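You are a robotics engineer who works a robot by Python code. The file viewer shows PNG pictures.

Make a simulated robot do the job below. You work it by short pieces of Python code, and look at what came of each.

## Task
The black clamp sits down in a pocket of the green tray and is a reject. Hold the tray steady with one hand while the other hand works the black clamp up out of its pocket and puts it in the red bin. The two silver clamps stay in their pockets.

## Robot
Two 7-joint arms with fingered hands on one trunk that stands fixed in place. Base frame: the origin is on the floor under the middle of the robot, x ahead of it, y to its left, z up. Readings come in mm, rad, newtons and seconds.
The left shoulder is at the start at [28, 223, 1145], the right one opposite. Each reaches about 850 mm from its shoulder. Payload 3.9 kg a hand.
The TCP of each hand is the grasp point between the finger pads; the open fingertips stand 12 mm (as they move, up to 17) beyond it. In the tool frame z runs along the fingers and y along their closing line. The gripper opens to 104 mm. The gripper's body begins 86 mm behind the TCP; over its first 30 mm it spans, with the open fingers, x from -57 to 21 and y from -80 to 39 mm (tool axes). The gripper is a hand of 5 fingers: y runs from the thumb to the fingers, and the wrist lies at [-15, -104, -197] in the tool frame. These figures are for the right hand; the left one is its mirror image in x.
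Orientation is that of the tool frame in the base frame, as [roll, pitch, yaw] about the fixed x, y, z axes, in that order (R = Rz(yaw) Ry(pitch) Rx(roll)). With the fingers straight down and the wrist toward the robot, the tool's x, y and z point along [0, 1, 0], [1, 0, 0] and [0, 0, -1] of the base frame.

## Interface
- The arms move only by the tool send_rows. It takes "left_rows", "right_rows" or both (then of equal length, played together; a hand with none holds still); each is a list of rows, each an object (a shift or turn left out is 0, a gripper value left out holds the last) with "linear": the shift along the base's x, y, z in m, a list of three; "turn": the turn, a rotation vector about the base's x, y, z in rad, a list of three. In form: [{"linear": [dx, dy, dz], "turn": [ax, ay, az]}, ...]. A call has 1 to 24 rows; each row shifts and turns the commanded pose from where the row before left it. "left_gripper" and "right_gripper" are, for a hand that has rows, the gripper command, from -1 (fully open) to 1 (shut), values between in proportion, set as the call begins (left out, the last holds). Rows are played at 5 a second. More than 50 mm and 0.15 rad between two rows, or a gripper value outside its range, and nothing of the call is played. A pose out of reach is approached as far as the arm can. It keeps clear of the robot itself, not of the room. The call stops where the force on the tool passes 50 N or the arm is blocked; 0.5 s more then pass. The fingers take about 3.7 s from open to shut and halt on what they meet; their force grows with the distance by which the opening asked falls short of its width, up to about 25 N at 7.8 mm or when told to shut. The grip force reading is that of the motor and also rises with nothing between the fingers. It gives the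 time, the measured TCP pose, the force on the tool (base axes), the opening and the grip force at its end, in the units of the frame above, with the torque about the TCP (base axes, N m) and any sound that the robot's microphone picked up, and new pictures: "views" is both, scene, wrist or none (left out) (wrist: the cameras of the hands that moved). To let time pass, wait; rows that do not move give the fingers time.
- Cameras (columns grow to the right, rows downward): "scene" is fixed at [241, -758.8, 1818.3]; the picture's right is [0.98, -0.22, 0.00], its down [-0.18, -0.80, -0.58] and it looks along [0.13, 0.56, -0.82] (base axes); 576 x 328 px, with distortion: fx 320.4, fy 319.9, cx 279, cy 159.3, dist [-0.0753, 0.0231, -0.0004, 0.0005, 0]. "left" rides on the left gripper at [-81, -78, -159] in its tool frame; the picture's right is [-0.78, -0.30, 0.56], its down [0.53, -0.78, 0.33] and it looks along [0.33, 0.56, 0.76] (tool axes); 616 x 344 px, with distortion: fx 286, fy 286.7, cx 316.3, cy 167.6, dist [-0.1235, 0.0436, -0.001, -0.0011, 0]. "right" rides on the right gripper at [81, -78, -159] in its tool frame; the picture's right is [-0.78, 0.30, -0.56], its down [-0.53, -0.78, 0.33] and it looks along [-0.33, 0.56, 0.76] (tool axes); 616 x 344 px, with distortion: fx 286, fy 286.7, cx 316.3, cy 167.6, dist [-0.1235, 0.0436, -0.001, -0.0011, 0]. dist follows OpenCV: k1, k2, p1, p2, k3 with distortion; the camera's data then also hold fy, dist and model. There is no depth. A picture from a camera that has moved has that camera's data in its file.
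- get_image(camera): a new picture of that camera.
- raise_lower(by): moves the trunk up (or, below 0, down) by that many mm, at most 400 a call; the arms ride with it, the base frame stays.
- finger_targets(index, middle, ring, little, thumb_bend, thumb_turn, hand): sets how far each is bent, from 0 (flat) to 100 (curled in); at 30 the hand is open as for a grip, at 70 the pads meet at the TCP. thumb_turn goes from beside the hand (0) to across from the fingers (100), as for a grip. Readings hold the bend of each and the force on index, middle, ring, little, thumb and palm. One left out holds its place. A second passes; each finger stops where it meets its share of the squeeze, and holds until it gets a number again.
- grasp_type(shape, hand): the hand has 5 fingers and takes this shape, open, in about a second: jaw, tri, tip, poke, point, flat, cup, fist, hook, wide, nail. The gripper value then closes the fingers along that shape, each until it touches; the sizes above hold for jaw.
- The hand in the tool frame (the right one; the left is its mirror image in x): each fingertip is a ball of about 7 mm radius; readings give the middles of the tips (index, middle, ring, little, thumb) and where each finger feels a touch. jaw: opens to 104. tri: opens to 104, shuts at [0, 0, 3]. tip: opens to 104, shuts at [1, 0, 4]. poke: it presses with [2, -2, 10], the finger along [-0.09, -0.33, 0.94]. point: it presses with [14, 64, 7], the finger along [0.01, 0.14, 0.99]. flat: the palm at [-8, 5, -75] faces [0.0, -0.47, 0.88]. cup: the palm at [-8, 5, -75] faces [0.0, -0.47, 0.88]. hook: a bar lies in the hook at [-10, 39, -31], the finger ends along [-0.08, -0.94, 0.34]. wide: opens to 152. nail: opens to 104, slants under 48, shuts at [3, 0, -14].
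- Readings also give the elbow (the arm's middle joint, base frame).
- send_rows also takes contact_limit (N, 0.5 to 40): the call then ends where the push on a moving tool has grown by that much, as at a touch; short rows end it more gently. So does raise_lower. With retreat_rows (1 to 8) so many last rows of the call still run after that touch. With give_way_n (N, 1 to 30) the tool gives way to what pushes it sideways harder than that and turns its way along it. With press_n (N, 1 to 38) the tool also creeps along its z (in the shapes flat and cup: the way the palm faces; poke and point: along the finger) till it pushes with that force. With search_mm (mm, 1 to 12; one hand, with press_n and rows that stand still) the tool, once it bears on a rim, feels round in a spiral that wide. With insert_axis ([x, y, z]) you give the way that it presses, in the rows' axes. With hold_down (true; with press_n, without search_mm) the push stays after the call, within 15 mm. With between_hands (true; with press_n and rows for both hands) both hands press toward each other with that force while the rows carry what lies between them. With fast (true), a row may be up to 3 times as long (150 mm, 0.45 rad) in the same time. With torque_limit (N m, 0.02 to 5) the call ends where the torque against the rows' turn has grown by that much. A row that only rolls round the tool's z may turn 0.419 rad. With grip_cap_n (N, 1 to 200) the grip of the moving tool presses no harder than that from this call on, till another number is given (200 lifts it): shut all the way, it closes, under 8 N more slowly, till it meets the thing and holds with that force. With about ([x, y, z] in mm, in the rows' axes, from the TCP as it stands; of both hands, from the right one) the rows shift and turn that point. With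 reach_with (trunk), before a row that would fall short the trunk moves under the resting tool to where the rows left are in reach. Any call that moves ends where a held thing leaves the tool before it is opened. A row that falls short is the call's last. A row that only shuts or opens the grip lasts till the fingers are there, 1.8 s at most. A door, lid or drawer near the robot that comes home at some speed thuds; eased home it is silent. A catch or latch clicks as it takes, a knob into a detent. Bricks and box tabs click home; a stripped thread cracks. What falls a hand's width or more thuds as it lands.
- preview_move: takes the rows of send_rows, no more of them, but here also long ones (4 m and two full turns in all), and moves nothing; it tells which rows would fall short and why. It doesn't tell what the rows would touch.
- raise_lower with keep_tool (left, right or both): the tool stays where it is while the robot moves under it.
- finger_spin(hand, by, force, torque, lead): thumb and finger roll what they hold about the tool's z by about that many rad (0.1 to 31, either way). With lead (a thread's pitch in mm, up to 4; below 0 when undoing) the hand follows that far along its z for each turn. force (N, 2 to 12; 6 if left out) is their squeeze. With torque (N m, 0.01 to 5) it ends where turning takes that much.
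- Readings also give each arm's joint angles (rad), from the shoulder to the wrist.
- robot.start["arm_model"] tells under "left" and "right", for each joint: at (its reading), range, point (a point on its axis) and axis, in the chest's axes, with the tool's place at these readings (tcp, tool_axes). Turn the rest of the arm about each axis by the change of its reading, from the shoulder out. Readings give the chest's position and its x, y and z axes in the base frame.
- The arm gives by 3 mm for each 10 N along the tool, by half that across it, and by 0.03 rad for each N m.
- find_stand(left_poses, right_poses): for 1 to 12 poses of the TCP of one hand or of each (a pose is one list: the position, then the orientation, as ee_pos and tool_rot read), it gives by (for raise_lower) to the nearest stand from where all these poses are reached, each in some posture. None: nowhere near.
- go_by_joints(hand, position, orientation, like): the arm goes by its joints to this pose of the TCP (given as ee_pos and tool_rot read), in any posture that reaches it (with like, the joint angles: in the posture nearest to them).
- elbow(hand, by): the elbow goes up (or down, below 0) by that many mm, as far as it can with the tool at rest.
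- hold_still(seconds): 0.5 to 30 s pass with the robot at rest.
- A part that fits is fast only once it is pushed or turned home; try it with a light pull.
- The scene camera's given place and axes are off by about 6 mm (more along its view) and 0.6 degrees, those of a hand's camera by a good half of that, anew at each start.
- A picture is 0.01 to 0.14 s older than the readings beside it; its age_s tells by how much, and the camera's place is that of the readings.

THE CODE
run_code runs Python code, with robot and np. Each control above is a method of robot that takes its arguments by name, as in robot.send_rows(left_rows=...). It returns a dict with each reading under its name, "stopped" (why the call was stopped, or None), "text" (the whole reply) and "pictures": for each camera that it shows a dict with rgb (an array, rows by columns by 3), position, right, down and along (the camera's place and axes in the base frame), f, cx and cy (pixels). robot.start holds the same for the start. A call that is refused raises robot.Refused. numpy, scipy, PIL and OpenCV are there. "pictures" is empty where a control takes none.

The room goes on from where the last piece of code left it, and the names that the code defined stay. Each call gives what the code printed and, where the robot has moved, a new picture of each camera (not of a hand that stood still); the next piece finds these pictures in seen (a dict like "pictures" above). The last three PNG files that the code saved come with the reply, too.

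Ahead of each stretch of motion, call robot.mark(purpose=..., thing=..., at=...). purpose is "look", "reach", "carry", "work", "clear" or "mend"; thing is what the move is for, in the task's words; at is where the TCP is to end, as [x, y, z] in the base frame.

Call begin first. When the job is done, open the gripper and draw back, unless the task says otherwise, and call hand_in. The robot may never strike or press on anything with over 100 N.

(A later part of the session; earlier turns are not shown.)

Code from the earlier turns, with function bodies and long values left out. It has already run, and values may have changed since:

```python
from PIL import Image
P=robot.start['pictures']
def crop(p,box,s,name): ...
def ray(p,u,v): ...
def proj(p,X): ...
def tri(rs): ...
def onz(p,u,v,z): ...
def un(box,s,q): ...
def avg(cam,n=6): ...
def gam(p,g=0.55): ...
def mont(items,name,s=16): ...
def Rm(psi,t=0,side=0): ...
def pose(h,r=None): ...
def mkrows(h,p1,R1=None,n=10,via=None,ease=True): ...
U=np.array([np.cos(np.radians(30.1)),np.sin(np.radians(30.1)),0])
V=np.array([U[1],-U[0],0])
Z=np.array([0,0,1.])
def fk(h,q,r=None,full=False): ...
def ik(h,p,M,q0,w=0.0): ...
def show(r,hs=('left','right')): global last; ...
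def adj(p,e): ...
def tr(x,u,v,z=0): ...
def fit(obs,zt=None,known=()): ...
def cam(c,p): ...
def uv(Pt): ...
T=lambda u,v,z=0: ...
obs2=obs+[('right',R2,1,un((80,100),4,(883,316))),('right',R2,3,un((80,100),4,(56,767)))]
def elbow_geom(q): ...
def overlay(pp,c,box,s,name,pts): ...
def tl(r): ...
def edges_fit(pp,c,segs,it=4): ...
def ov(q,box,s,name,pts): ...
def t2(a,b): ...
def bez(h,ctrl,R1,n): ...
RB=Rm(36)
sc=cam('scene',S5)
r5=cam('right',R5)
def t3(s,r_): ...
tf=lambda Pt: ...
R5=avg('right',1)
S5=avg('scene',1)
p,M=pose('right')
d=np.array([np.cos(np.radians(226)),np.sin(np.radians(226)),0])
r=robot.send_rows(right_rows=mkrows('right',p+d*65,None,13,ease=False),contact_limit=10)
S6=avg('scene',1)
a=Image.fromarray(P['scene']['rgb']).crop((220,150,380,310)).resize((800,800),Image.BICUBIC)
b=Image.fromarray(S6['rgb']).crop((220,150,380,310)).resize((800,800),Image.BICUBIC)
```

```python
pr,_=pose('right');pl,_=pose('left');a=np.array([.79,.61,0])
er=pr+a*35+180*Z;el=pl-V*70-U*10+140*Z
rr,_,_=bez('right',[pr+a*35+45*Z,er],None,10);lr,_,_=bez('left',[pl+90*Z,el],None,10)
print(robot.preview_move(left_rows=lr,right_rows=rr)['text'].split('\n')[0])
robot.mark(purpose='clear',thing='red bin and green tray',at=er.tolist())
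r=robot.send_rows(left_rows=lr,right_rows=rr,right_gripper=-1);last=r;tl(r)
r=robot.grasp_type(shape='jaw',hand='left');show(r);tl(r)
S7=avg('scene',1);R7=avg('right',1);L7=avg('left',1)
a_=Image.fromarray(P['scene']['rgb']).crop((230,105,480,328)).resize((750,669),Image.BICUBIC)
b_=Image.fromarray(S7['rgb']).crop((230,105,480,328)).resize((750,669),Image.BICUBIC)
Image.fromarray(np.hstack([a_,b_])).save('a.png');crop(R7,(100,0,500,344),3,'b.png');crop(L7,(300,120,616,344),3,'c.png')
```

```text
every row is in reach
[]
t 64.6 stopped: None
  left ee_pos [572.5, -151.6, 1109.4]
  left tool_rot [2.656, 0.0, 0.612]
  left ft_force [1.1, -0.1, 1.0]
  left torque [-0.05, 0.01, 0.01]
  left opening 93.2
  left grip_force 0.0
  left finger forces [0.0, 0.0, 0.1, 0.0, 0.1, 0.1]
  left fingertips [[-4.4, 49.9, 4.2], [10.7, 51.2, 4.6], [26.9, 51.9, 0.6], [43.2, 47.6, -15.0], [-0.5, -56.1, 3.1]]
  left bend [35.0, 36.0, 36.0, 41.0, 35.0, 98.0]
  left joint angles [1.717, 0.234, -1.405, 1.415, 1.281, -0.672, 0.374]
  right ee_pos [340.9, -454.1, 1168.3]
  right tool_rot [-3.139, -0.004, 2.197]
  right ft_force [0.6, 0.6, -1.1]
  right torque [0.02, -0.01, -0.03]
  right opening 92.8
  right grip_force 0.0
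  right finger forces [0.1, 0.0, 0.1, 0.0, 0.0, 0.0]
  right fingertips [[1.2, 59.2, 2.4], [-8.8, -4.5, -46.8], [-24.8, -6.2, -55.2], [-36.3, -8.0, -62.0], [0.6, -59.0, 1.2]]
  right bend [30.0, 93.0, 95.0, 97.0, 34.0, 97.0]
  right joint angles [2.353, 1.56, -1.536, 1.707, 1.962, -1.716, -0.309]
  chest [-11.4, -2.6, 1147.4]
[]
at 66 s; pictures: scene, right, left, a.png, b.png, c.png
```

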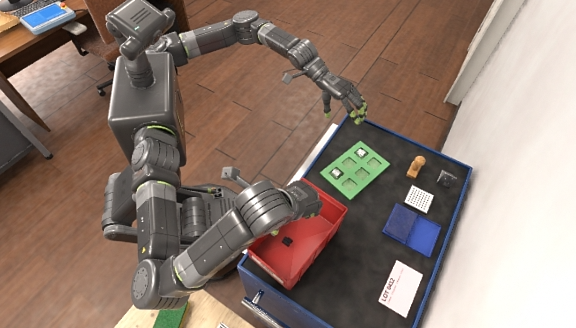

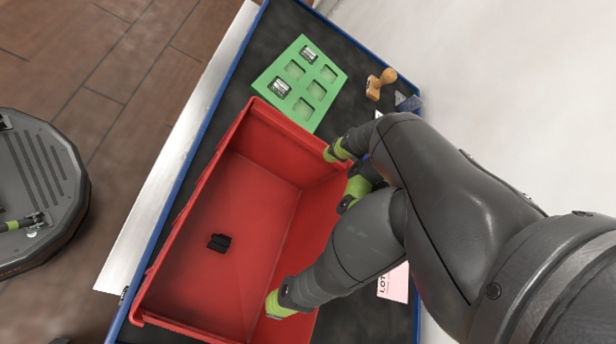

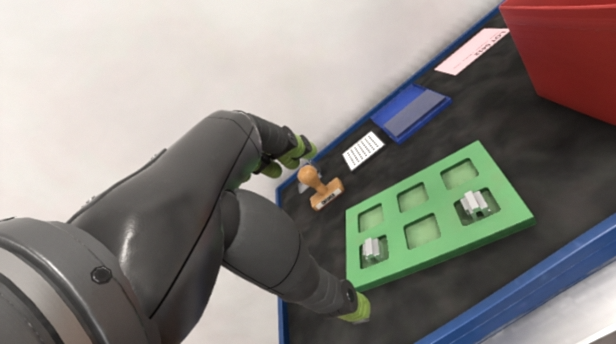

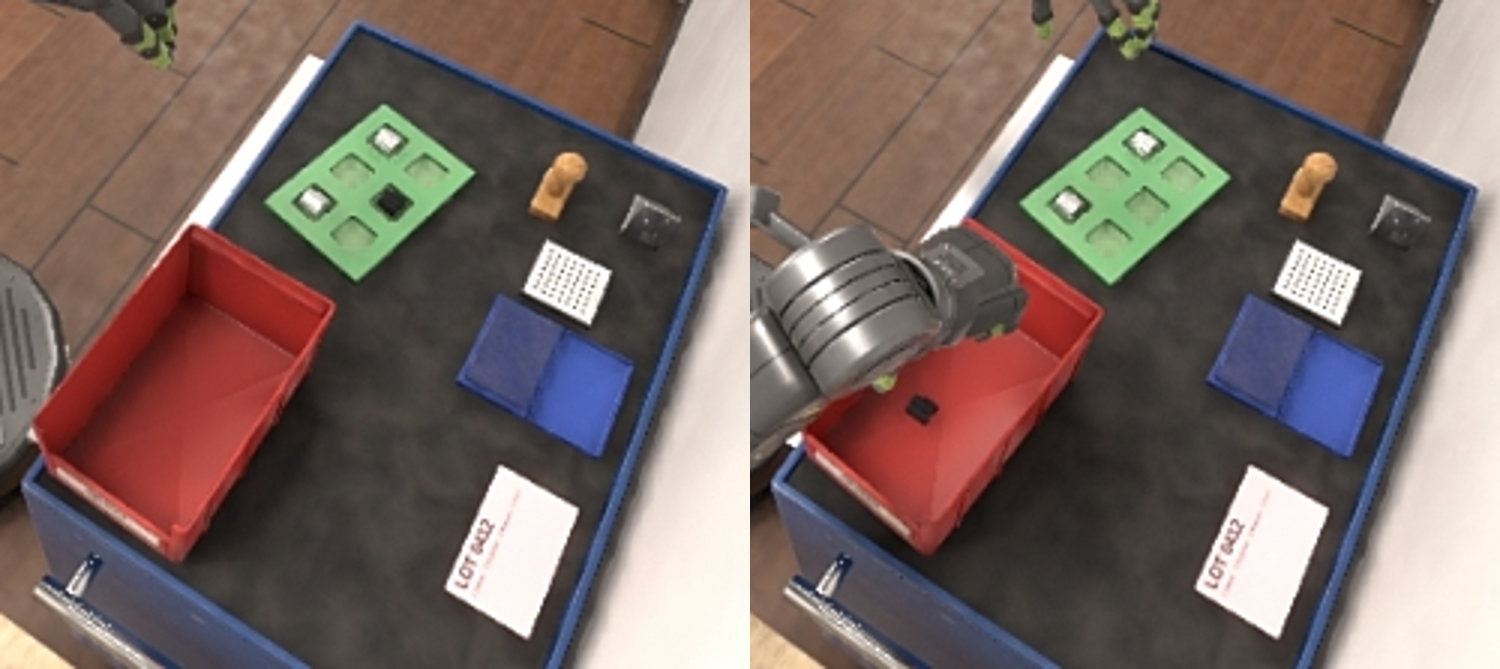

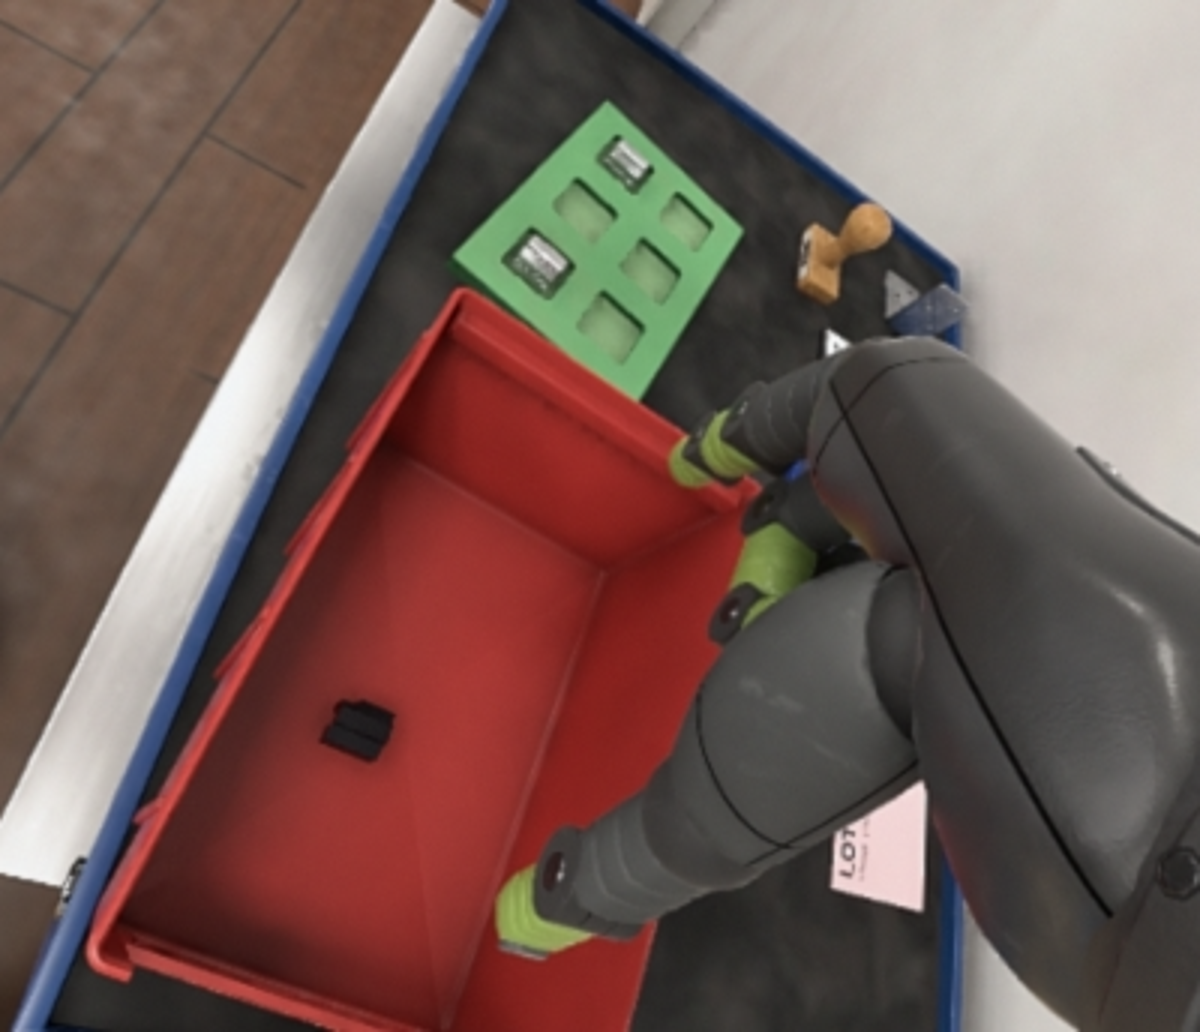

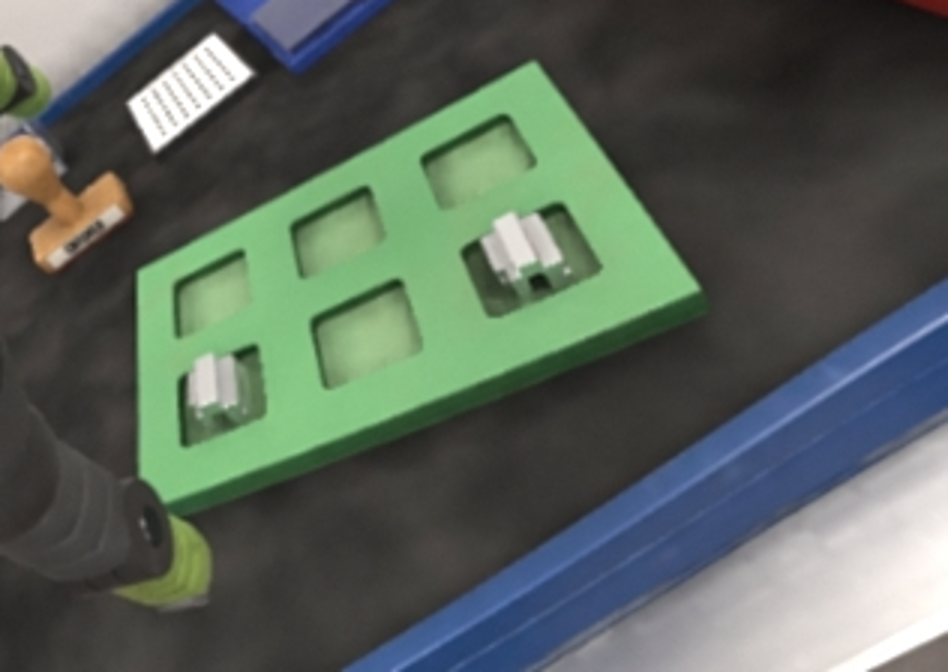

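Request:
hand_in()

```text
Handed in.
```

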